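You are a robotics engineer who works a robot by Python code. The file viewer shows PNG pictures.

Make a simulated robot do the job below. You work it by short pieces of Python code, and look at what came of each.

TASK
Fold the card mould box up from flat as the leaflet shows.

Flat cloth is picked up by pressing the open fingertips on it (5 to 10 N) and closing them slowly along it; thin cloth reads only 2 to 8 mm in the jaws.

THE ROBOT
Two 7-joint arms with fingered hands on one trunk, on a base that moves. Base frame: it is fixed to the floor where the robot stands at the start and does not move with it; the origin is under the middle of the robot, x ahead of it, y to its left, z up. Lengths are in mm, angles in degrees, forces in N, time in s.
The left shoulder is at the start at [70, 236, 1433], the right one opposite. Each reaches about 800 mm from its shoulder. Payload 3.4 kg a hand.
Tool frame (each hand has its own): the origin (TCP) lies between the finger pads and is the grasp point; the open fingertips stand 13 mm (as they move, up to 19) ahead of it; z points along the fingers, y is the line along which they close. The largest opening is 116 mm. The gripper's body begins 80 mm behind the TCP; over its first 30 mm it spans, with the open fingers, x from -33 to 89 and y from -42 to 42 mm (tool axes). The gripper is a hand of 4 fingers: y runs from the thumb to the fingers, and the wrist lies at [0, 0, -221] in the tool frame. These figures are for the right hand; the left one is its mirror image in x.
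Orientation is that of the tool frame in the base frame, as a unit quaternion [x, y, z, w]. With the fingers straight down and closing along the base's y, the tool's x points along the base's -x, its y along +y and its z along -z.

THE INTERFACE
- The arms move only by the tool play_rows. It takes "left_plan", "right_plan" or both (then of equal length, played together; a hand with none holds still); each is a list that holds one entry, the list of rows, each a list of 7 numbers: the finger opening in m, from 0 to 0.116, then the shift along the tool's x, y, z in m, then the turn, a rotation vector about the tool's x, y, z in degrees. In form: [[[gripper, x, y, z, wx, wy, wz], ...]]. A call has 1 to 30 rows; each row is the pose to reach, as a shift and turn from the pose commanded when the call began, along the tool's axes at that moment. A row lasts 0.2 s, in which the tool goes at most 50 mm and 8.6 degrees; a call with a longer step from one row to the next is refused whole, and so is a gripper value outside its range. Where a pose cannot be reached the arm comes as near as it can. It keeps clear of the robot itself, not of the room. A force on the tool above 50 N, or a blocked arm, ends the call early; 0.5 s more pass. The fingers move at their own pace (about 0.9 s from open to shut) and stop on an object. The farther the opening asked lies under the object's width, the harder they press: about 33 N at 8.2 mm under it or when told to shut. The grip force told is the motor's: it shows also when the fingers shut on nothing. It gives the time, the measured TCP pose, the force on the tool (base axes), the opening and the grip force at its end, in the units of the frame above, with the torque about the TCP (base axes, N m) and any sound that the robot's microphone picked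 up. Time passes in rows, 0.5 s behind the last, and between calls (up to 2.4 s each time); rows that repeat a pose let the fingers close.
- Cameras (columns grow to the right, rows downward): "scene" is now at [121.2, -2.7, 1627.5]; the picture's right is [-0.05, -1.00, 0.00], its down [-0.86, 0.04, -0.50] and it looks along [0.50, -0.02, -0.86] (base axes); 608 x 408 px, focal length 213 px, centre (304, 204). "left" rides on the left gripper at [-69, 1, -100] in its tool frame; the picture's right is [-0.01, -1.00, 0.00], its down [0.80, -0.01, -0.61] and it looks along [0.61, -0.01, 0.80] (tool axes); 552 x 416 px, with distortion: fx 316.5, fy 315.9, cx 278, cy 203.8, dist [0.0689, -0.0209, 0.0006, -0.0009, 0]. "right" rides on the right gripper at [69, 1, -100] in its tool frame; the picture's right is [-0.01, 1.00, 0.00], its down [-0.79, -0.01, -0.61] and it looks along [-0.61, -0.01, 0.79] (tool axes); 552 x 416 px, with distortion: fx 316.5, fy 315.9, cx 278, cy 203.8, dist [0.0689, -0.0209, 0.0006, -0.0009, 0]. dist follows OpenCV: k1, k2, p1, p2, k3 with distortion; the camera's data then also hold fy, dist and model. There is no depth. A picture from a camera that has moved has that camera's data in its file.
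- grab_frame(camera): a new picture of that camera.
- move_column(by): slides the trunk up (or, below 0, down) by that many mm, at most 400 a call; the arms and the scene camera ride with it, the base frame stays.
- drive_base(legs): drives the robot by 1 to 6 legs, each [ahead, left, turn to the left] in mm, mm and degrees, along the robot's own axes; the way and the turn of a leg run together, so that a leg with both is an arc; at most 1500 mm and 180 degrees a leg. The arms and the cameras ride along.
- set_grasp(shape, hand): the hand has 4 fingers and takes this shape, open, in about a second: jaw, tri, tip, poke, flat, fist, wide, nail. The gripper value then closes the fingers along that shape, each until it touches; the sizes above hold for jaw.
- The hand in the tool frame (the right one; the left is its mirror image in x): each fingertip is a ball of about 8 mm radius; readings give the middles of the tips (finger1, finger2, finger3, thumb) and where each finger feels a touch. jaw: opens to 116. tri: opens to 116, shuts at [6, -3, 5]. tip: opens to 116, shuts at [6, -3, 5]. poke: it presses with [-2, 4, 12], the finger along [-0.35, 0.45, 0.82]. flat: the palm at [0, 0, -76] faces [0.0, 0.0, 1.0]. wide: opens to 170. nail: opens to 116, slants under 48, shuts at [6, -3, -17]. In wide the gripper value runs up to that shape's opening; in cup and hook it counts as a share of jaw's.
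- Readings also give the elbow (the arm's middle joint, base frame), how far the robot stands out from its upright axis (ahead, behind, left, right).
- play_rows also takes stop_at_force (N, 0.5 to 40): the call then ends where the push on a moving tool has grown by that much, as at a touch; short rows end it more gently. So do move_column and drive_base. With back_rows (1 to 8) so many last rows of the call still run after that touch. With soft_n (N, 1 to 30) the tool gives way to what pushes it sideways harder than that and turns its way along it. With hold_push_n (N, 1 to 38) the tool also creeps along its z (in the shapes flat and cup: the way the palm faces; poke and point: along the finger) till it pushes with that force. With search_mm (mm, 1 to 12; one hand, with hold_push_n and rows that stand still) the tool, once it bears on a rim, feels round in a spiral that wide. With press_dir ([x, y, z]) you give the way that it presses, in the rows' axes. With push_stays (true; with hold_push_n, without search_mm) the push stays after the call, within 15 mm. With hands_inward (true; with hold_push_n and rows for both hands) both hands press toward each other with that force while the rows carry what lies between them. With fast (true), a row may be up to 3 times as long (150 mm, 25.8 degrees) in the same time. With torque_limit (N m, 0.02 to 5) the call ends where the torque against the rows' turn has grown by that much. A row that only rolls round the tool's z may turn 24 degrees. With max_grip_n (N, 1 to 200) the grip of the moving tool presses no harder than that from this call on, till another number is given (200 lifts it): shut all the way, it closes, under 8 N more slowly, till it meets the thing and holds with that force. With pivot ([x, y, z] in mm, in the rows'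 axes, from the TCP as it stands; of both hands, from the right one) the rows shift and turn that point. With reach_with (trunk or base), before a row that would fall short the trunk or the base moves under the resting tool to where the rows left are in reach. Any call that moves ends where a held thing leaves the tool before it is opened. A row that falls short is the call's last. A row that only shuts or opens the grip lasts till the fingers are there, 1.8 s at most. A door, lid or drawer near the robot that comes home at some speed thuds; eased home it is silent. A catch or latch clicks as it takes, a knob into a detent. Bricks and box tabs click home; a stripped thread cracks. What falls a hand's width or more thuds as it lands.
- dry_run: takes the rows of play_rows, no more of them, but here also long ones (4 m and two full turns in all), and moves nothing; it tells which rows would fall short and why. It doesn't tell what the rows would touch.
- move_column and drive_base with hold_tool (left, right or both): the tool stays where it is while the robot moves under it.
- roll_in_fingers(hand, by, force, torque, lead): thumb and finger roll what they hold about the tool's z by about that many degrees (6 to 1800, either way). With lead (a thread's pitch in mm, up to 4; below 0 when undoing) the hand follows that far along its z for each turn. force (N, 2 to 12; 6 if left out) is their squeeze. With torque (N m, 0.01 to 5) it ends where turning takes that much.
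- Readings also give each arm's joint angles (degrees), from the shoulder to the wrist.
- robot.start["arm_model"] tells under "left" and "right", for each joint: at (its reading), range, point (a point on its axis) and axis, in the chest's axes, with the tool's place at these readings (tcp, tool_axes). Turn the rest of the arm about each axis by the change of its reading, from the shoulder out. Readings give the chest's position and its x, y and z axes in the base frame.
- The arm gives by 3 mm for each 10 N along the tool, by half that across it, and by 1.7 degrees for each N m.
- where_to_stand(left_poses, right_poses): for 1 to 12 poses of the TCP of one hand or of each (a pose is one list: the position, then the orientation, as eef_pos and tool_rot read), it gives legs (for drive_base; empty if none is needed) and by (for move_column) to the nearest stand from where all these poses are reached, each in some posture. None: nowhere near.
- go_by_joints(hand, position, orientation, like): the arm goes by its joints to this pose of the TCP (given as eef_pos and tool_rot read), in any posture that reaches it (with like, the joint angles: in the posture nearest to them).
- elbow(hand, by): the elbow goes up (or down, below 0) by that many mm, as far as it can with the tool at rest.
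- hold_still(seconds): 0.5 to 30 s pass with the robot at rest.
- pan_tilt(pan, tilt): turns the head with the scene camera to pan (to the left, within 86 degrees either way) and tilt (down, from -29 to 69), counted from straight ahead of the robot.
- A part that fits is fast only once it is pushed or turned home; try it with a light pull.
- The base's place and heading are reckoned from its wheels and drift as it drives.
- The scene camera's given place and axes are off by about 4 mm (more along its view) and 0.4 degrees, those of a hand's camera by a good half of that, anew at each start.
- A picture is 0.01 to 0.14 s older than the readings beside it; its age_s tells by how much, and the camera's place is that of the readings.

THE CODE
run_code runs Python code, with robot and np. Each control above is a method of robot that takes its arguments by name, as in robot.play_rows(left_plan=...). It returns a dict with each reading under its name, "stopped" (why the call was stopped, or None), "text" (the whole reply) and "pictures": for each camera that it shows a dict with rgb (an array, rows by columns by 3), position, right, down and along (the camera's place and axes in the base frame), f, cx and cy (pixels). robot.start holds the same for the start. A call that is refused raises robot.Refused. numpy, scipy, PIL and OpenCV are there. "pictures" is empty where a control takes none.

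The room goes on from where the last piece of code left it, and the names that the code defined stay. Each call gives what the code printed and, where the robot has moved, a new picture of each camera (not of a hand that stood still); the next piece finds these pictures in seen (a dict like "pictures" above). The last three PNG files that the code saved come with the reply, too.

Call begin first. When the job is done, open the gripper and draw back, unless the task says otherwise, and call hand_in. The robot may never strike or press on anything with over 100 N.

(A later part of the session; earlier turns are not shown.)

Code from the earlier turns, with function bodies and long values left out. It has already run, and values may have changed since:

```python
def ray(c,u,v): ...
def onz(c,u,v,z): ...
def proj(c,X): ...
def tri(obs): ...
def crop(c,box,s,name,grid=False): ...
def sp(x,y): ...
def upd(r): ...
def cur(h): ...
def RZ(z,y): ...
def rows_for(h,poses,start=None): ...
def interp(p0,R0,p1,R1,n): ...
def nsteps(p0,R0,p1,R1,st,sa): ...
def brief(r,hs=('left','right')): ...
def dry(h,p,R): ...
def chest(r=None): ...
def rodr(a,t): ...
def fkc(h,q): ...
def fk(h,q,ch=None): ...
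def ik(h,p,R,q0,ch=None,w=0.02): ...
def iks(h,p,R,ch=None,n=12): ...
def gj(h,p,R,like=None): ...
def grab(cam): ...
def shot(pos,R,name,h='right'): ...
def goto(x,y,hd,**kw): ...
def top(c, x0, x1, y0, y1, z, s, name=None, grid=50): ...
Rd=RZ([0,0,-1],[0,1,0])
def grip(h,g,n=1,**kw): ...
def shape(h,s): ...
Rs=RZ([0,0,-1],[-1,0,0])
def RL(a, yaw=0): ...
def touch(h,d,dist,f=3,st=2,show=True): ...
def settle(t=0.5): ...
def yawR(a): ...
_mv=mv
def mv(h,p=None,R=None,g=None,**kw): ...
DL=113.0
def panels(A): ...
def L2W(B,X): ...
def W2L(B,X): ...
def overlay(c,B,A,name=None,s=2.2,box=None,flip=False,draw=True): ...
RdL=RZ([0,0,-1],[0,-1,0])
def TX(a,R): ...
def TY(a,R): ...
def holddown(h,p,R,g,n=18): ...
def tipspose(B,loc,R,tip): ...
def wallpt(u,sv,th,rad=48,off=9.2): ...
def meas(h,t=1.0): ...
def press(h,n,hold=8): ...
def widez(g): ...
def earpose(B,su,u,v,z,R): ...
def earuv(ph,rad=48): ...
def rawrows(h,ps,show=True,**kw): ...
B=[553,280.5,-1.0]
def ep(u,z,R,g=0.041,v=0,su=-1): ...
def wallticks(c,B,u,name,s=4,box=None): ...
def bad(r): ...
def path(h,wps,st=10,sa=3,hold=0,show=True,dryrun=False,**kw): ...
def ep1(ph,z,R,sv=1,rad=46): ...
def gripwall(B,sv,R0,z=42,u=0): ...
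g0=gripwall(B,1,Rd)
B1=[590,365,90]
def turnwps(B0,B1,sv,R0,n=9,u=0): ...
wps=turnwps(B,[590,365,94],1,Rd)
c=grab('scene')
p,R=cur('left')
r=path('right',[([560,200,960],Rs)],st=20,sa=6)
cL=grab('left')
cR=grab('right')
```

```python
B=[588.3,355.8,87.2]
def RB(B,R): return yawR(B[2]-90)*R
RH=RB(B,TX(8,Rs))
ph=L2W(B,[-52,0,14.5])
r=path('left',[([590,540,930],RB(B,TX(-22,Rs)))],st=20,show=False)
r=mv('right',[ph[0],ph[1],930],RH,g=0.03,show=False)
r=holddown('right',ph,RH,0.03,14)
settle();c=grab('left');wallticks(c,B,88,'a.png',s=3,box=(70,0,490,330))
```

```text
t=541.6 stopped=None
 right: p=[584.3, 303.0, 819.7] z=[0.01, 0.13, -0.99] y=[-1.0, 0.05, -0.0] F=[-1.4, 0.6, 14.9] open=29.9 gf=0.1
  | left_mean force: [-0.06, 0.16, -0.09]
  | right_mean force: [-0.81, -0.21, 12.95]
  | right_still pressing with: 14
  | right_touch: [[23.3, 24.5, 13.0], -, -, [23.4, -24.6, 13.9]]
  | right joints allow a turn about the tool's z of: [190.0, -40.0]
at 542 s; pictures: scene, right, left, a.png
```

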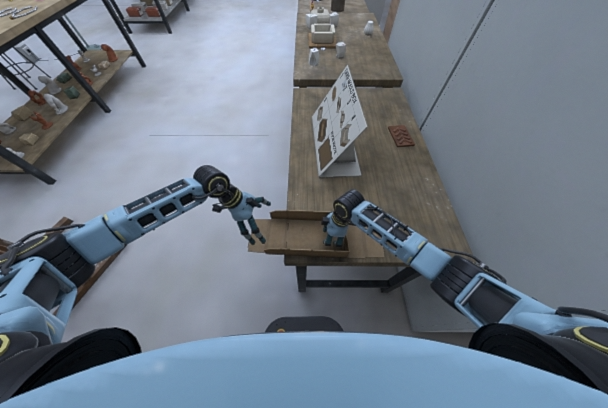

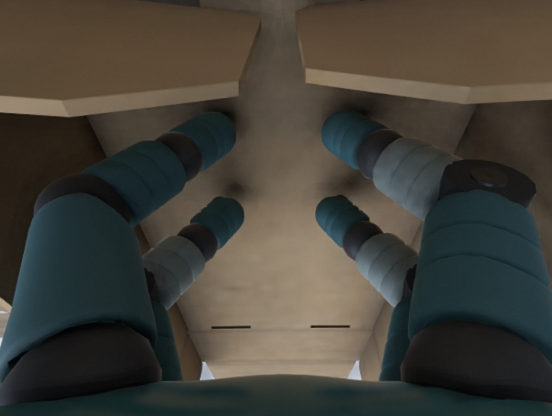

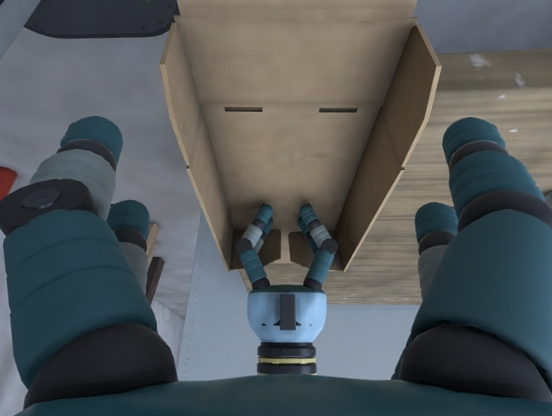

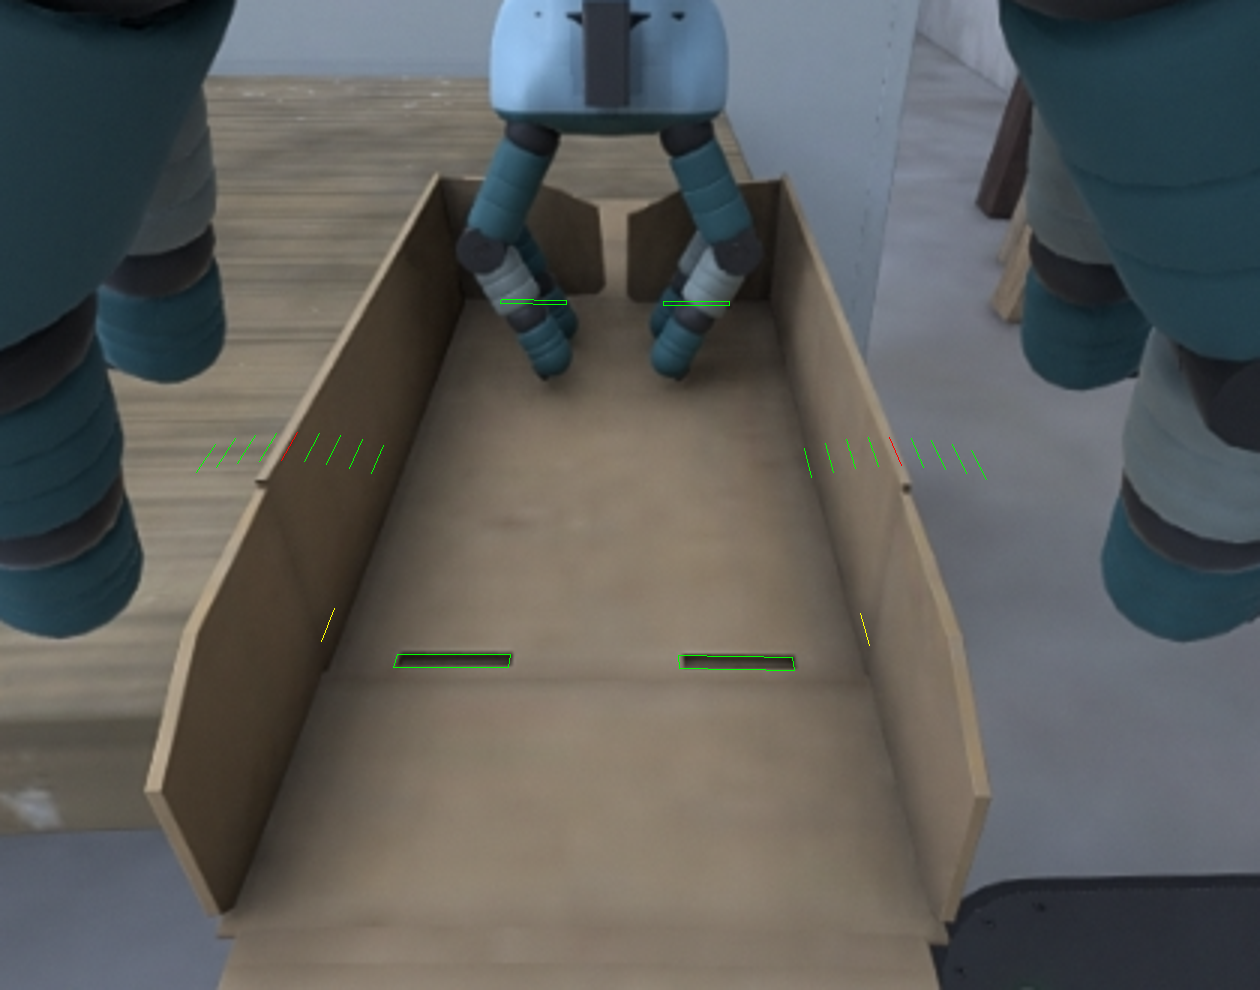

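```python
REL=RB(B,TX(-22,Rs))
def epL(u,z,v=0,R=None): 
    R=R or REL; return (L2W(B,[u,v,z])-R.apply([19,0,4.5]),R,0.041)
def ep1L(ph,z,sv,rad=46):
    u,v=earuv(ph,rad);return epL(u,z,sv*(v-28))
r=grip('left',0.041,3)
def doear(sv):
    r=path('left',[ep1L(-8,88,sv)],st=15,show=False)
    if bad(r): return r
    r=path('left',[ep1L(-8,30,sv)],st=7,stop_at_force=3,show=False)
    if bad(r): return r
    for phs in ((0,10,20,30,40,50),(60,70,80,90)):
        r=path('left',[ep1L(p_,30,sv) for p_ in phs],st=4,stop_at_force=5,show=False);print(phs,r['stopped'],meas('left'))
        if bad(r):return r
    for u in (106,92):
        r=path('left',[epL(u,30)],st=3,stop_at_force=5,show=False);print(u,r['stopped'],meas('left'))
        if bad(r):return r
    overlay(grab('left'),B,{'w+':90,'w-':89,'e-+':90,'e--':90,'e++':122,'e+-':122},'a.png',flip=True)
    r=path('left',[epL(135,33)],st=4,show=False)
    r=path('left',[epL(140,88)],st=8,show=False);settle()
    overlay(grab('left'),B,{'w+':90,'w-':89,'e-+':90,'e--':90,'e++':90,'e+-':90},'b.png',flip=True)
    return r
r=doear(-1)
```

```text
(0, 10, 20, 30, 40, 50) None (array([ 0.9,  0.3, -0.3]), [None, None, [23.0, -23.2, 6.6], None])
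(60, 70, 80, 90) None (array([0.6, 0.7, 0.2]), [None, None, [23.9, -29.0, 13.4], None])
106 None (array([-0.1,  0.6, -0.2]), [None, None, [22.8, -31.6, 14.2], None])
92 None (array([-0.2,  0.7,  0.1]), [None, None, [22.5, -34.3, 7.8], None])
at 574 s; pictures: scene, left, a.png, b.png
```

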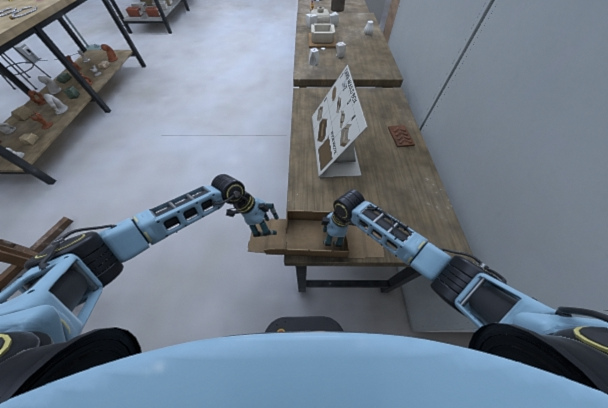

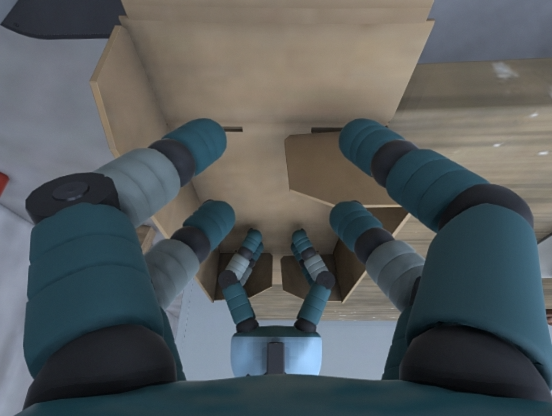

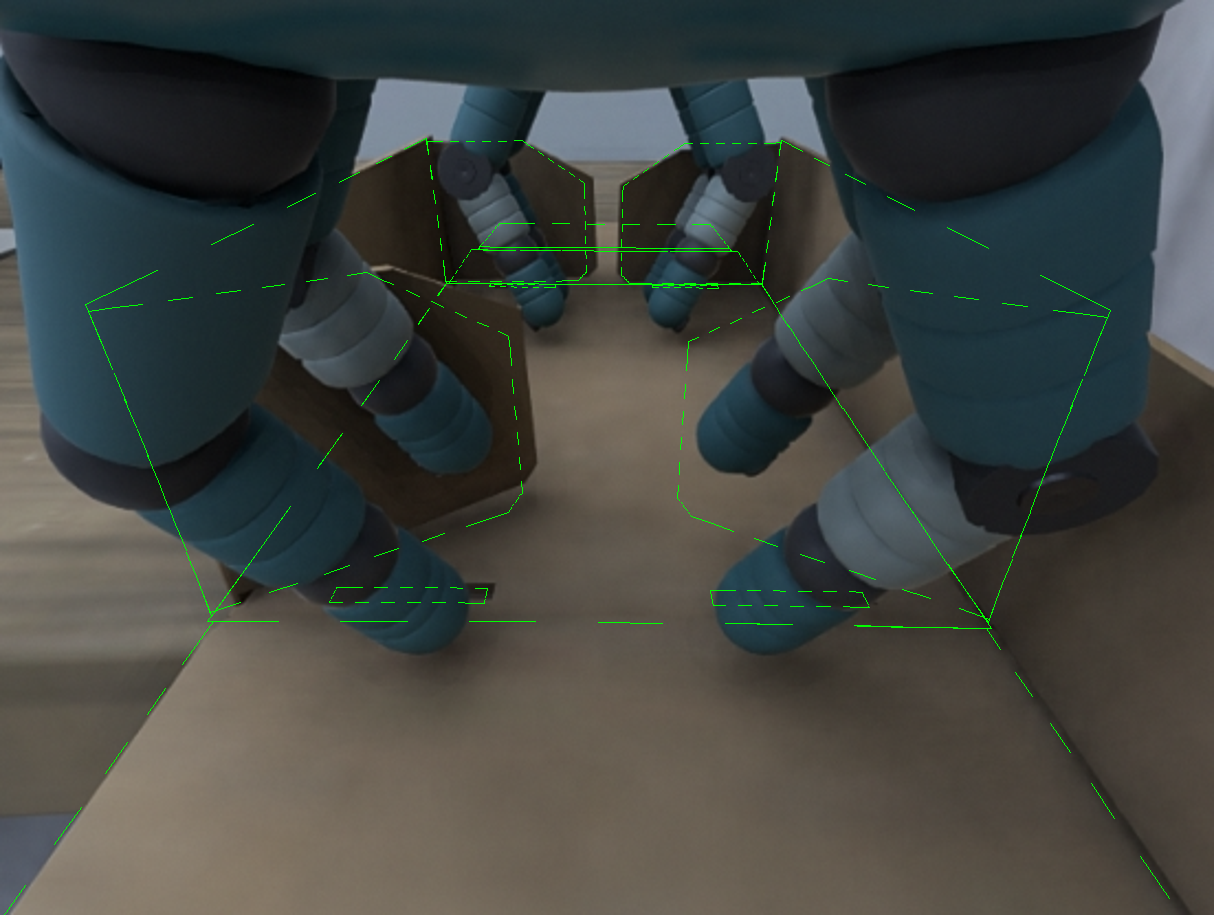

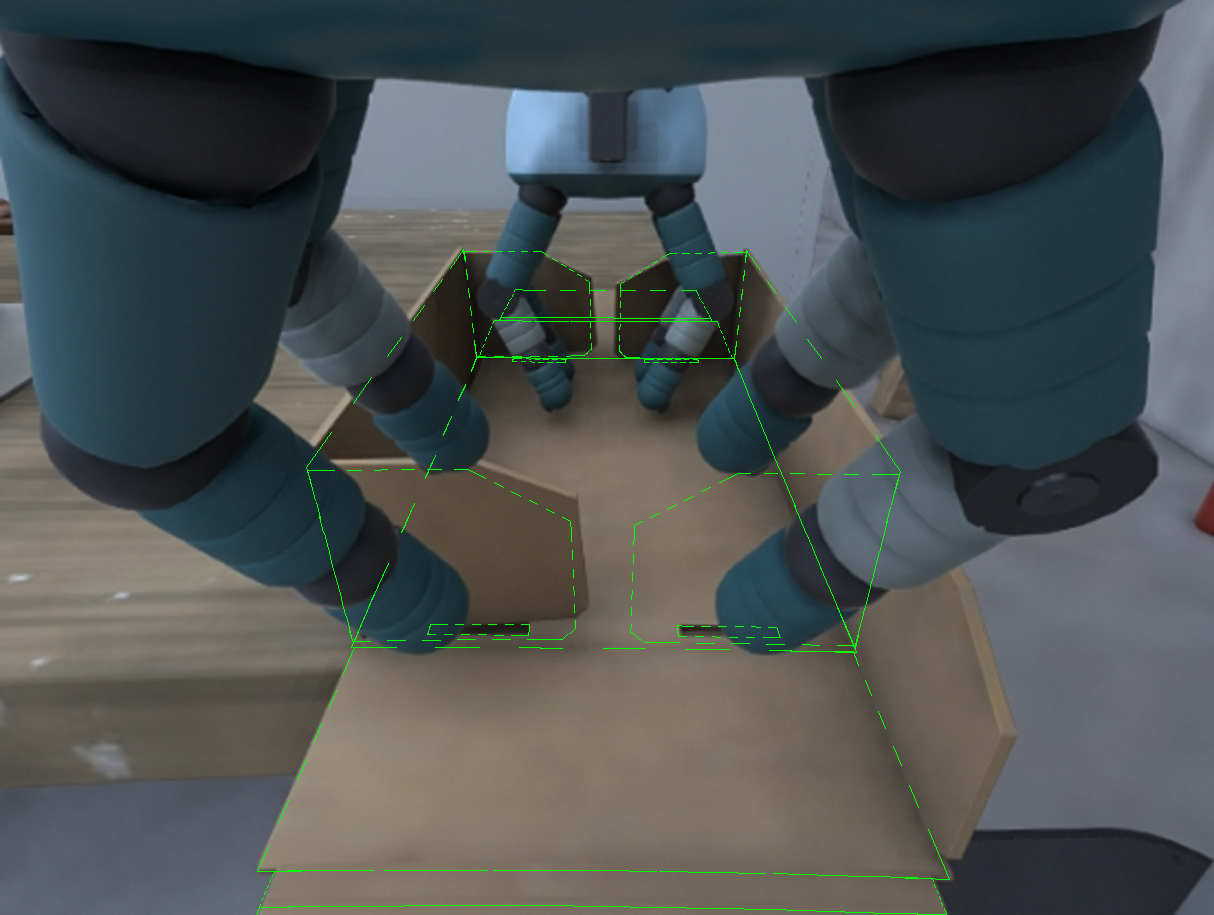

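```python
r=doear(1)
```

```text
(0, 10, 20, 30, 40, 50) None (array([-1.5,  0.3, -0.3]), [None, [22.8, 23.9, 7.5], None, None])
(60, 70, 80, 90) None (array([ 0.1,  0.6, -0.4]), [None, [23.4, 29.6, 12.6], None, None])
106 None (array([0.2, 1.3, 0.1]), [None, [23.1, 30.6, 14.2], [22.8, -31.0, 14.0], None])
92 None (array([0.4, 1.5, 0.4]), [None, [22.8, 35.2, 8.1], [23.2, -35.9, 7.8], None])
at 602 s; pictures: scene, a.png, b.png
```

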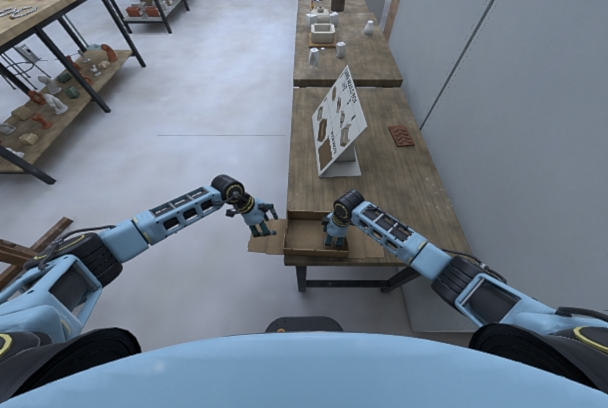

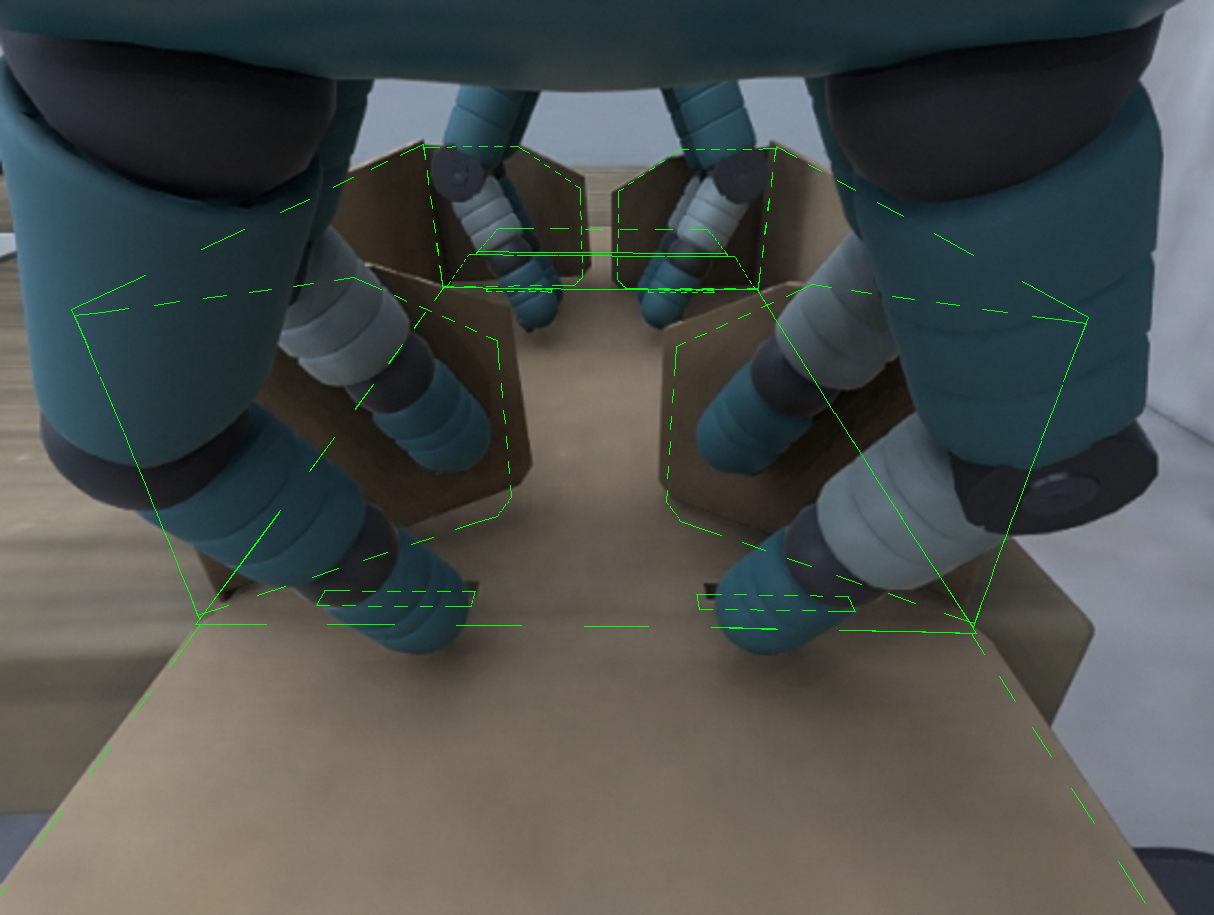

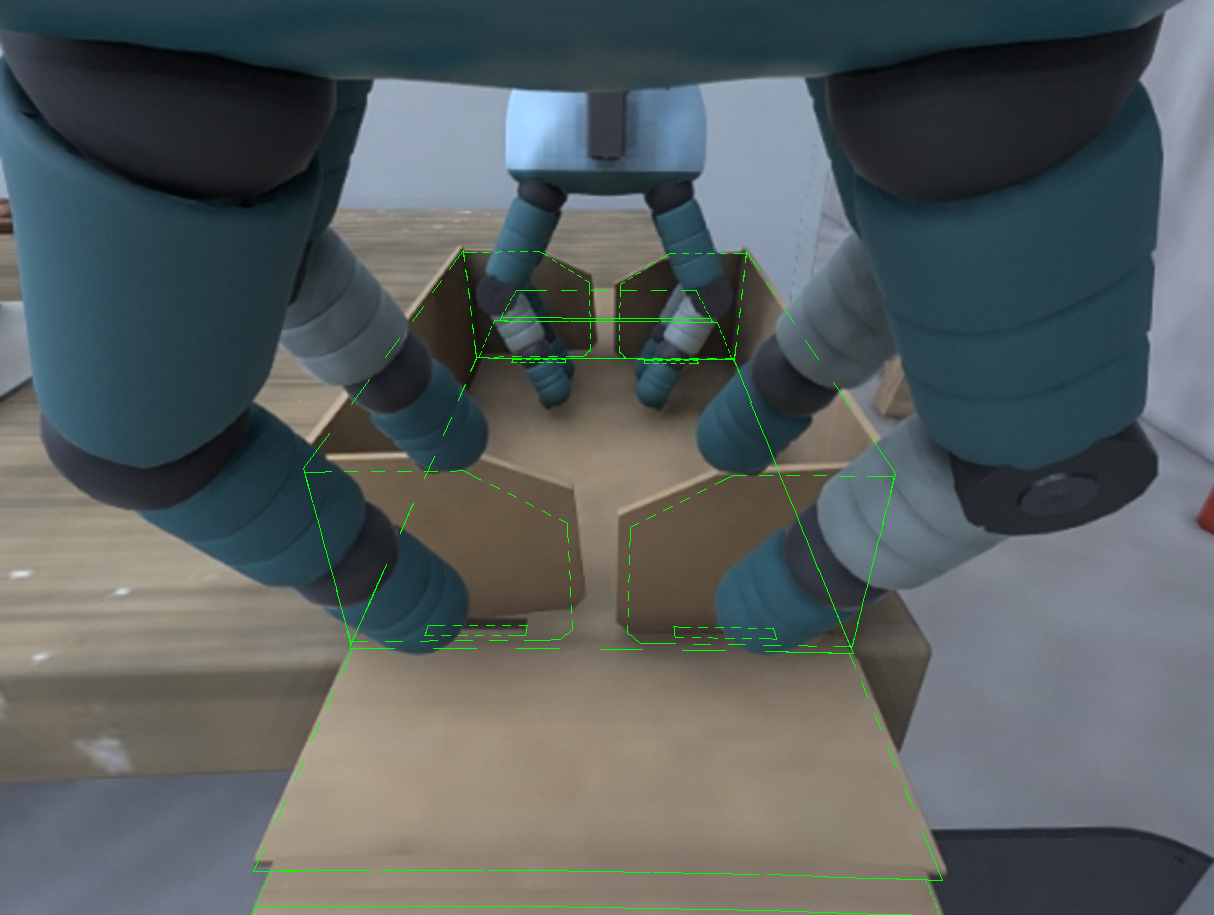

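```python
B=[588.3,354.3,87.2]
RF=RB(B,TX(-40,RdL));tipL=np.array([0,-30.6,4.3])
def endpt(th,rad=116,off=9.2,su=1):
    t=np.radians(th);return [su*(DL+rad*np.cos(t)+off*np.sin(t)),0,rad*np.sin(t)-off*np.cos(t)]
wps=[tipspose(B,[275,0,70],RF,tipL)+(0.045,),tipspose(B,[268,0,-25],RF,tipL),tipspose(B,[229,0,-25],RF,tipL)]+[tipspose(B,endpt(t),RF,tipL) for t in range(0,101,20)]
if path('left',wps,dryrun=True):
    r=path('left',wps[:1],st=15,sa=5)
    r=path('left',wps[1:2],st=10,stop_at_force=3)
    if not bad(r): r=path('left',wps[2:3],st=5,stop_at_force=3)
A={'w+':90,'w-':89,'e-+':92,'e--':95,'e++':95,'e+-':98}
overlay(grab('left'),B,A,'a.png',flip=True)
```

```text
every row is in reach
t=606.8 stopped=None
 left: p=[601.4, 608.4, 895.4] z=[-0.03, -0.64, -0.77] y=[-0.04, -0.77, 0.64] F=[-0.8, 0.2, 0.8] open=44.3 gf=0.0
  | right_still pressing with: 14
  | right_touch: [[22.4, 25.0, 13.6], -, -, [23.9, -25.0, 14.6]]
  | left joints allow a turn about the tool's z of: [260.0, -80.0]
t=611.7 stopped=None
 left: p=[600.0, 602.1, 797.7] z=[-0.03, -0.64, -0.77] y=[-0.04, -0.77, 0.64] F=[0.3, 0.0, 0.4] open=44.3 gf=0.1
  | right_still pressing with: 14
  | right_touch: [[23.3, 25.4, 12.9], -, -, [23.6, -24.7, 14.4]]
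  | left joints allow a turn about the tool's z of: [240.0, -100.0]
t=614.5 stopped=None
 left: p=[598.6, 561.3, 800.5] z=[-0.03, -0.64, -0.77] y=[-0.04, -0.77, 0.64] F=[0.4, -0.1, -0.4] open=44.3 gf=0.1
  | right_still pressing with: 14
  | right_touch: [[22.9, 25.0, 14.7], -, -, [23.1, -24.9, 13.5]]
  | left joints allow a turn about the tool's z of: [250.0, -90.0]
at 615 s; pictures: scene, left, a.png
```

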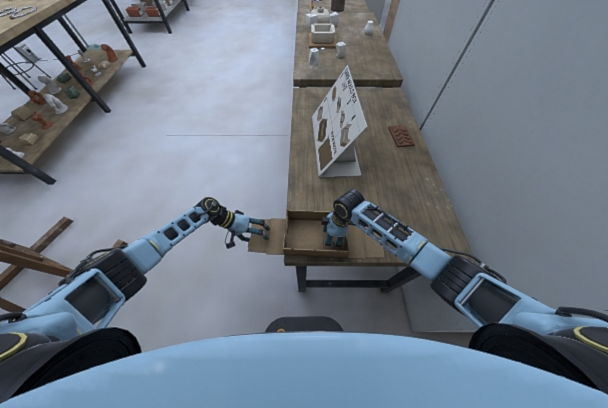

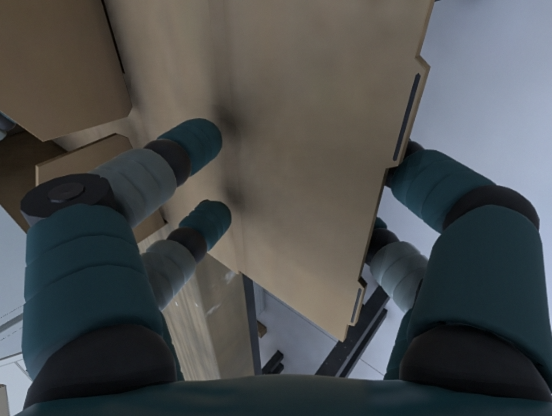

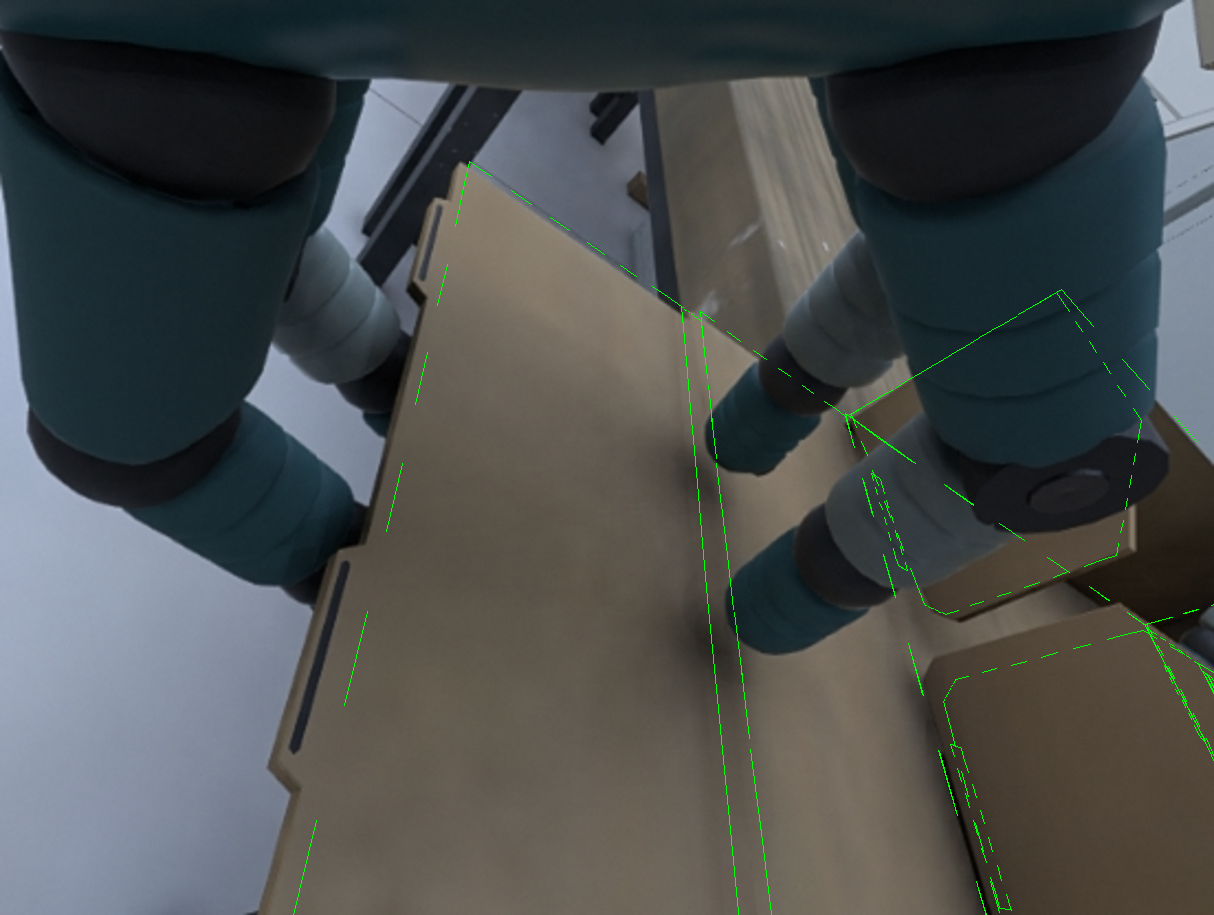

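```python
for ths in ((-5,0,10,20,30),(40,50,60),(70,80,90),(97,)):
    r=path('left',[tipspose(B,endpt(t),RF,tipL) for t in ths],st=5,show=False,stop_at_force=6);print(ths,r['stopped'],meas('left'))
    if bad(r):break
A['n+']=88;A['s+']=10;A['i+']=10
overlay(grab('left'),B,A,'a.png',flip=True);overlay(grab('scene'),B,A,'b.png',s=7,box=(220,160,400,280))
```

```text
(-5, 0, 10, 20, 30) None (array([ 0.3,  0.2, -1.2]), [None, None, [19.3, -23.0, 2.6], [-18.6, -22.2, 2.6]])
(40, 50, 60) None (array([ 0.6,  0.5, -1. ]), [None, None, None, [-19.1, -22.8, 7.4]])
(70, 80, 90) None (array([-0.3,  0.9, -0.3]), [None, None, None, [-19.1, -25.5, 9.8]])
(97,) None (array([-0.4,  1.6, -0. ]), [None, None, [18.9, -27.3, 11.3], [-17.8, -26.6, 11.0]])
at 634 s; pictures: scene, left, a.png, b.png
```

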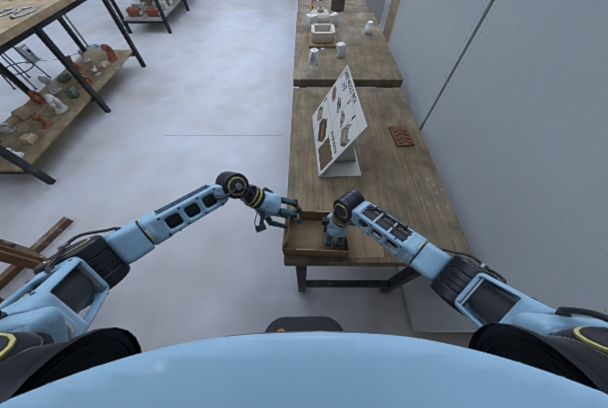

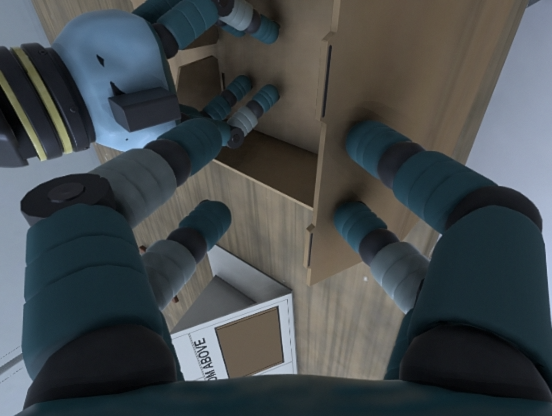

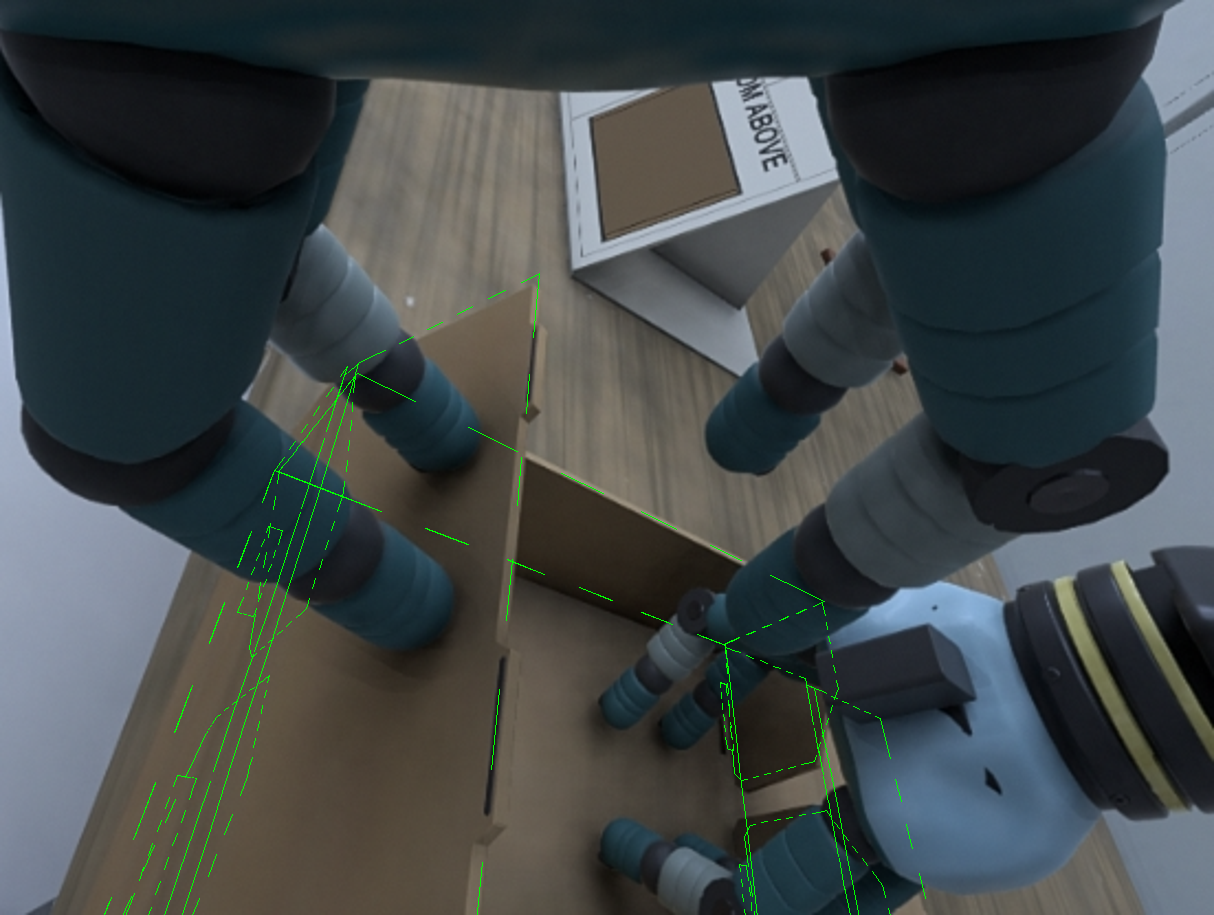

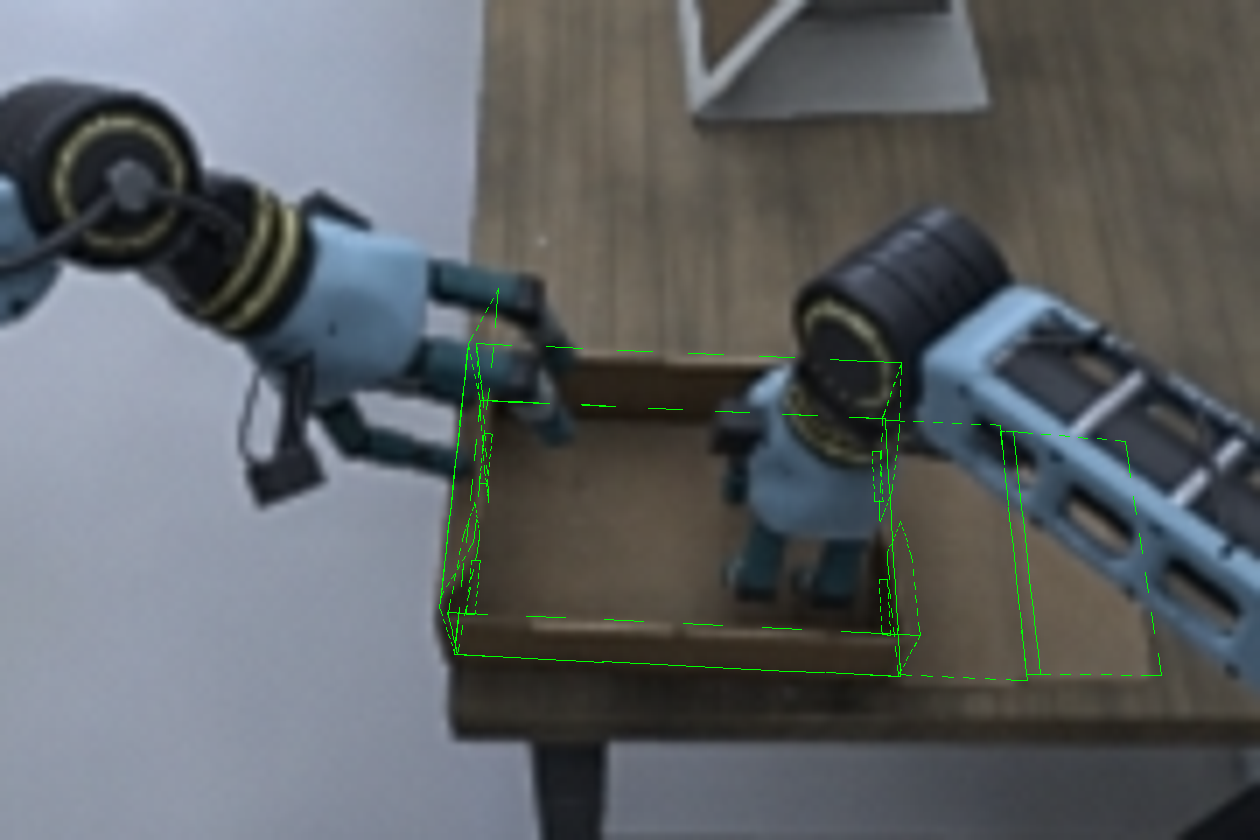

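```python
r=path('left',[tipspose(B,endpt(t),RF,tipL) for t in (100,104)],st=4,show=False,stop_at_force=6);print(r['stopped'],meas('left',2))
r=path('left',[tipspose(B,endpt(t),RF,tipL) for t in (95,85,75,65,55)]+[tipspose(B,[230,0,125],RF,tipL),tipspose(B,[240,0,150],RF,tipL)],st=7,show=False);settle(1)
A['n+']=62;A['s+']=0;A['i+']=0
overlay(grab('left'),B,A,'a.png',flip=True);overlay(grab('scene'),B,A,'b.png',s=7,box=(220,160,400,280))
```

```text
None (array([0.7, 1.9, 1.1]), [None, None, None, [-19.2, -33.6, 14.2]])
at 645 s; pictures: scene, left, a.png, b.png
```

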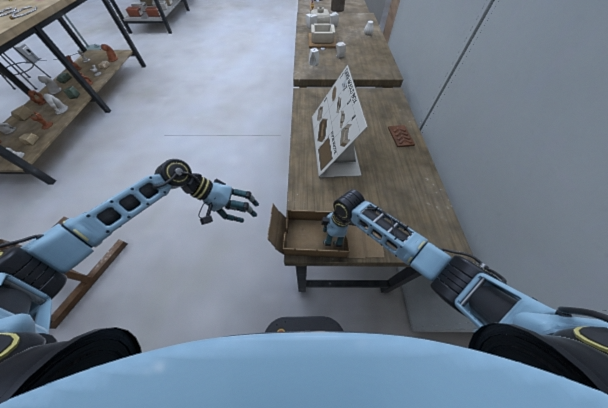

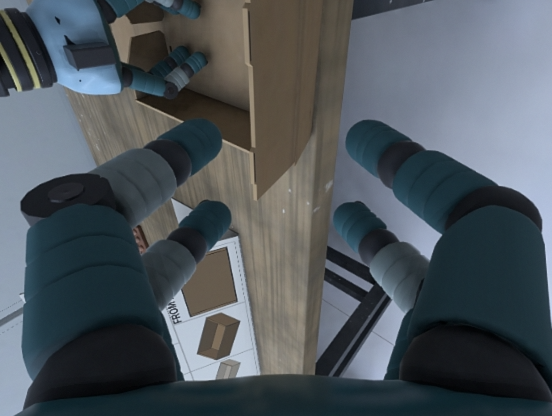

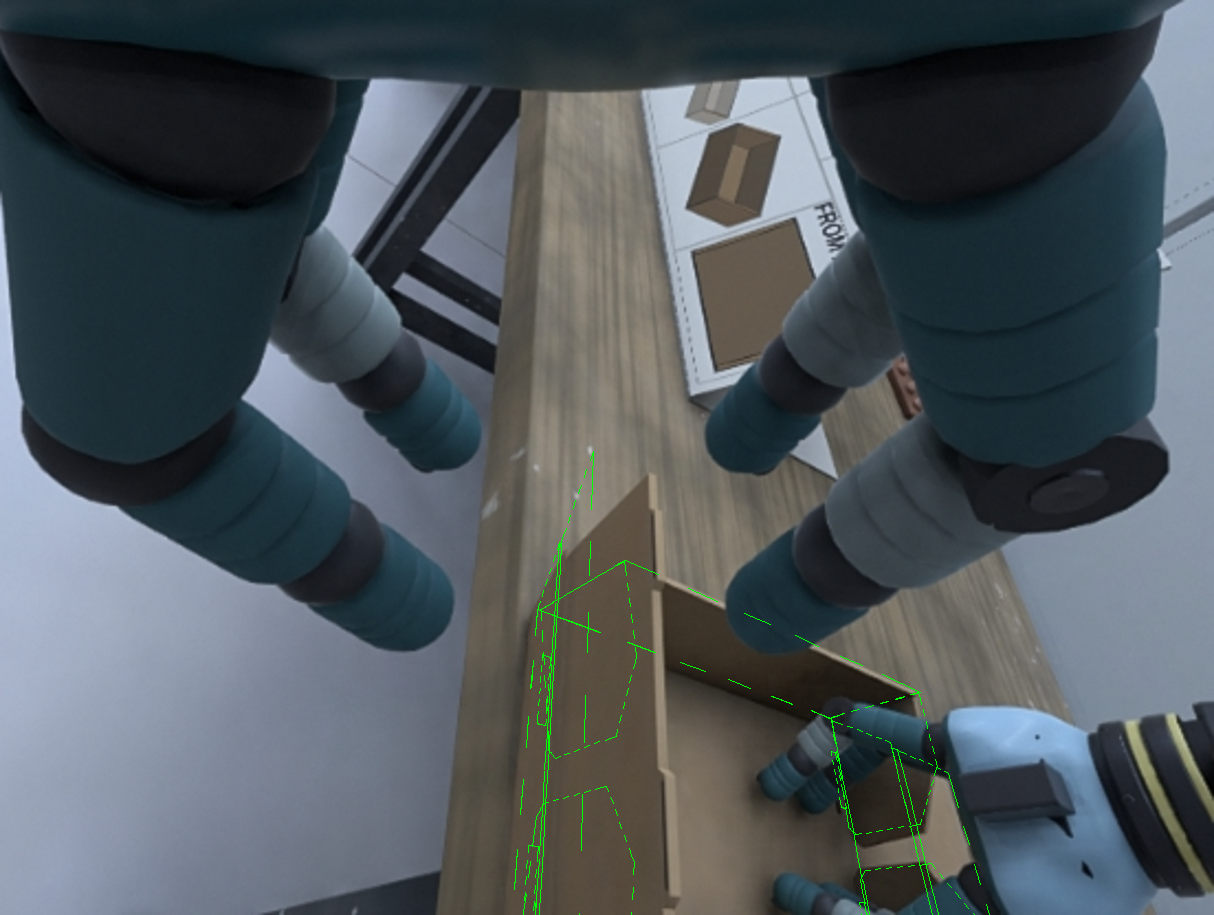

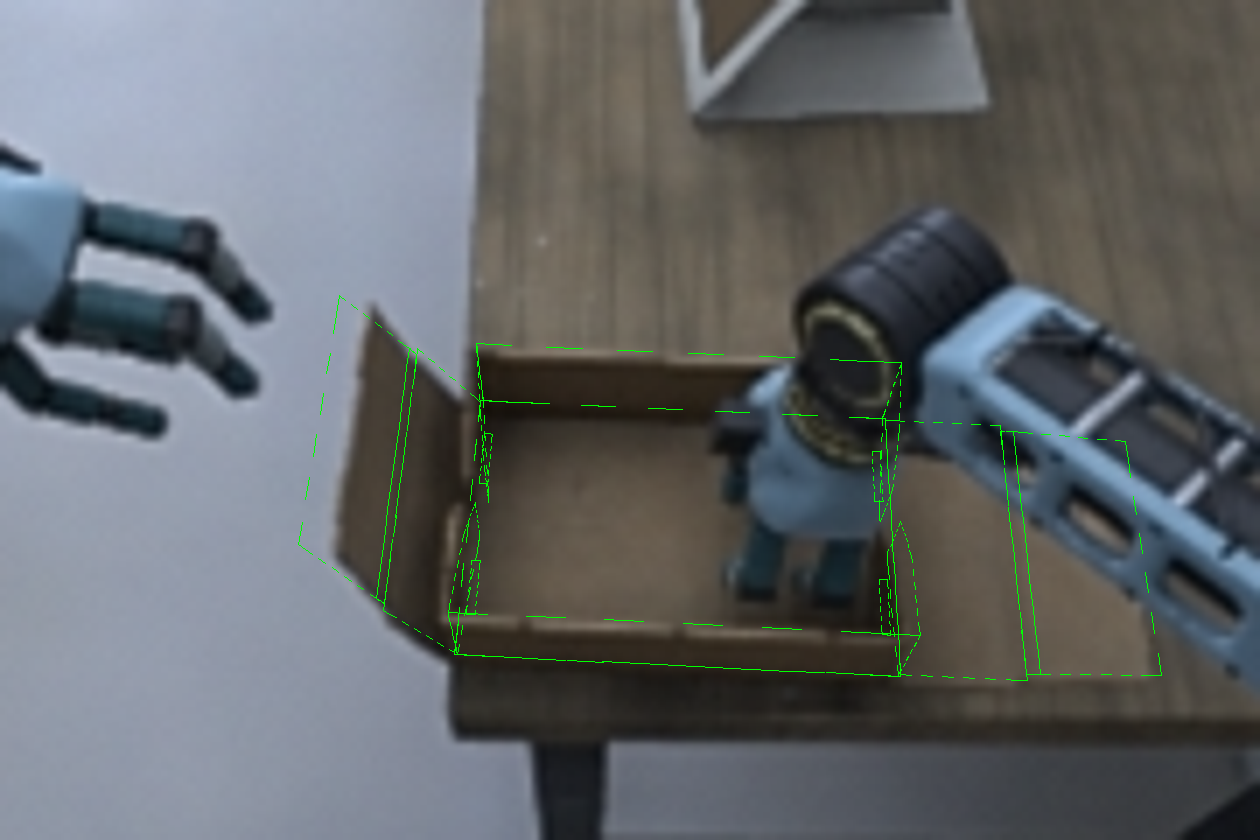

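```python
r=path('left',[([580,640,990],RF)],st=20,show=False)
p,R=cur('right');r=_mv('right',p+[0,0,20],R,st=5,show=False)
g0=gripwall(B,-1,Rd)   # yaw 87 * Rd ~ Rs
r=path('right',[(p+[0,15,95],R),(g0[0]+[0,0,55],g0[1],0.05)],st=20,show=False);brief(r,('right',))
B1=[590,358,-90]
wps=turnwps(B,B1,-1,Rd,n=12)
ok=path('right',[g0]+wps,dryrun=True)
settle();overlay(grab('right'),B,A,'a.png',flip=True)
```

```text
t=652.5 stopped=None
 right: p=[659.7, 349.3, 903.4] z=[-0.0, -0.0, -1.0] y=[-1.0, 0.05, -0.0] F=[0.0, -0.5, -0.2] open=49.0 gf=0.0
  | right joints allow a turn about the tool's z of: [190.0, -40.0]
every row is in reach
at 653 s; pictures: scene, right, left, a.png
```

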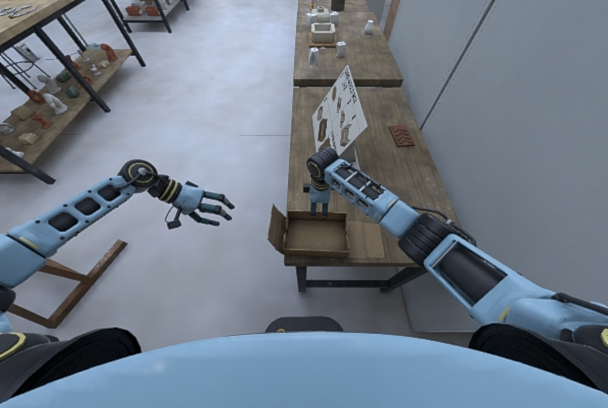

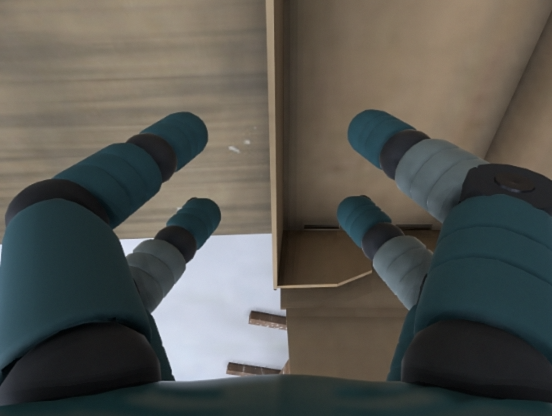

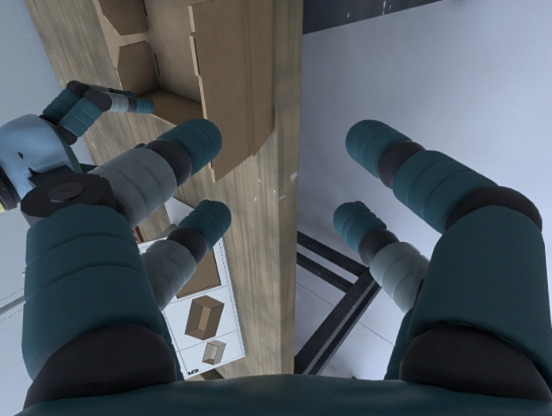

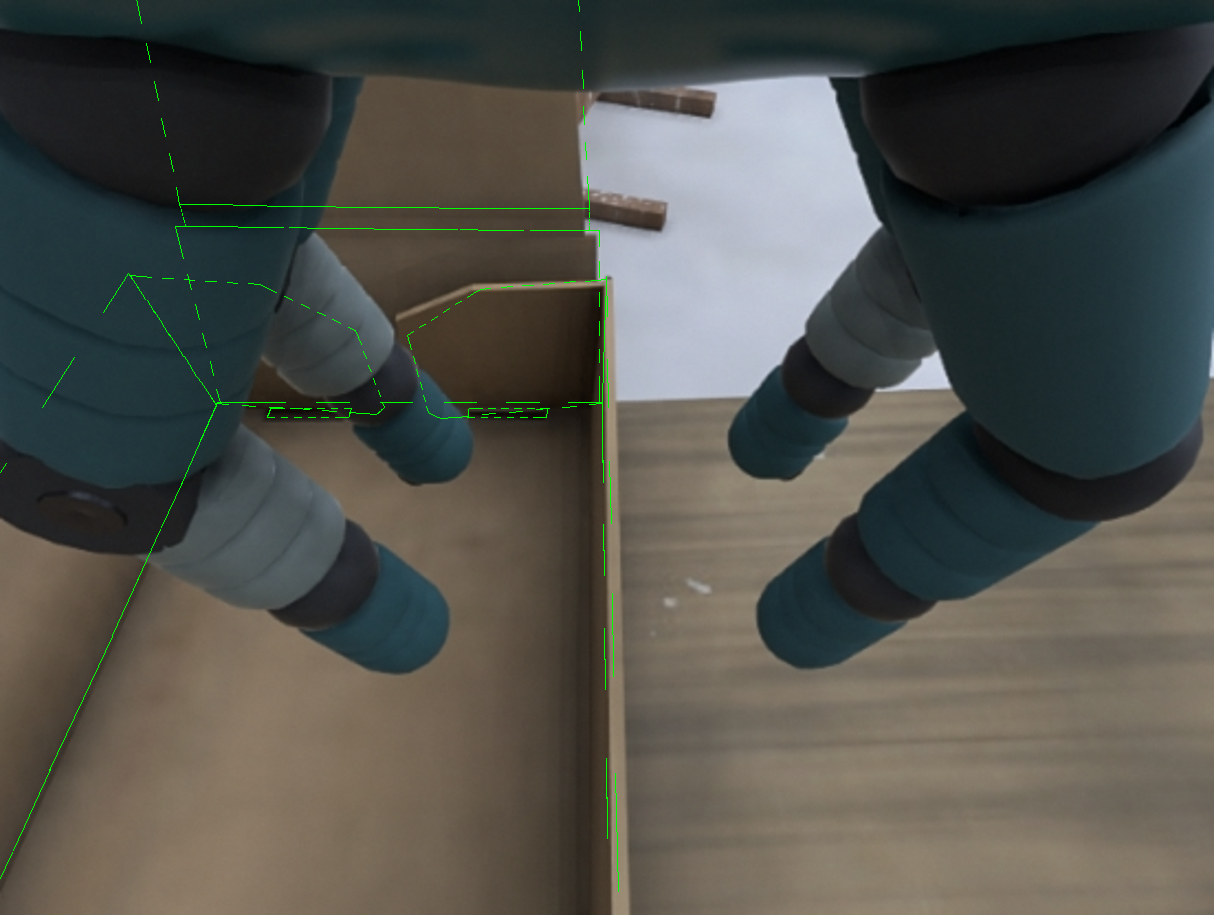

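```python
r=path('right',[g0],st=8,stop_at_force=3,show=False)
if not bad(r):
    r=grip('right',0.02,2);r=grip('right',0.0,2,max_grip_n=7);brief(r,('right',))
    overlay(grab('right'),B,A,'a.png',flip=True)
    r=path('right',wps,st=8,sa=3.5,stop_at_force=8)
    overlay(grab('scene'),B1,A,'b.png',s=7,box=(220,160,400,280))
```

```text
t=659.6 stopped=None
 right: p=[661.1, 354.5, 846.5] z=[0.0, 0.01, -1.0] y=[-1.0, 0.05, -0.0] F=[-0.5, -0.3, 0.6] open=0.0 gf=6.6
  | left_mean force: [-0.21, 0.21, 0.08]
  | right_mean force: [-0.06, 0.05, 0.44]
  | right_touch: [[18.7, 3.0, 5.1], [-18.9, 3.0, 6.4], [-19.4, 0.2, 4.1], [18.3, -1.6, 3.5]]
  | right joints allow a turn about the tool's z of: [230.0, -40.0]
t=673.3 stopped=None
 right: p=[518.4, 357.0, 848.9] z=[-0.01, -0.01, -1.0] y=[1.0, -0.01, -0.01] F=[-0.8, 0.6, -0.1] open=0.0 gf=6.6
  | right_touch: [[19.6, 3.0, 4.6], [-17.5, 2.4, 5.3], [-18.6, -0.4, 5.2], [17.8, 0.1, 4.7]]
  | right joints allow a turn about the tool's z of: [0.0, -250.0]
at 673 s; pictures: scene, right, a.png, b.png
```

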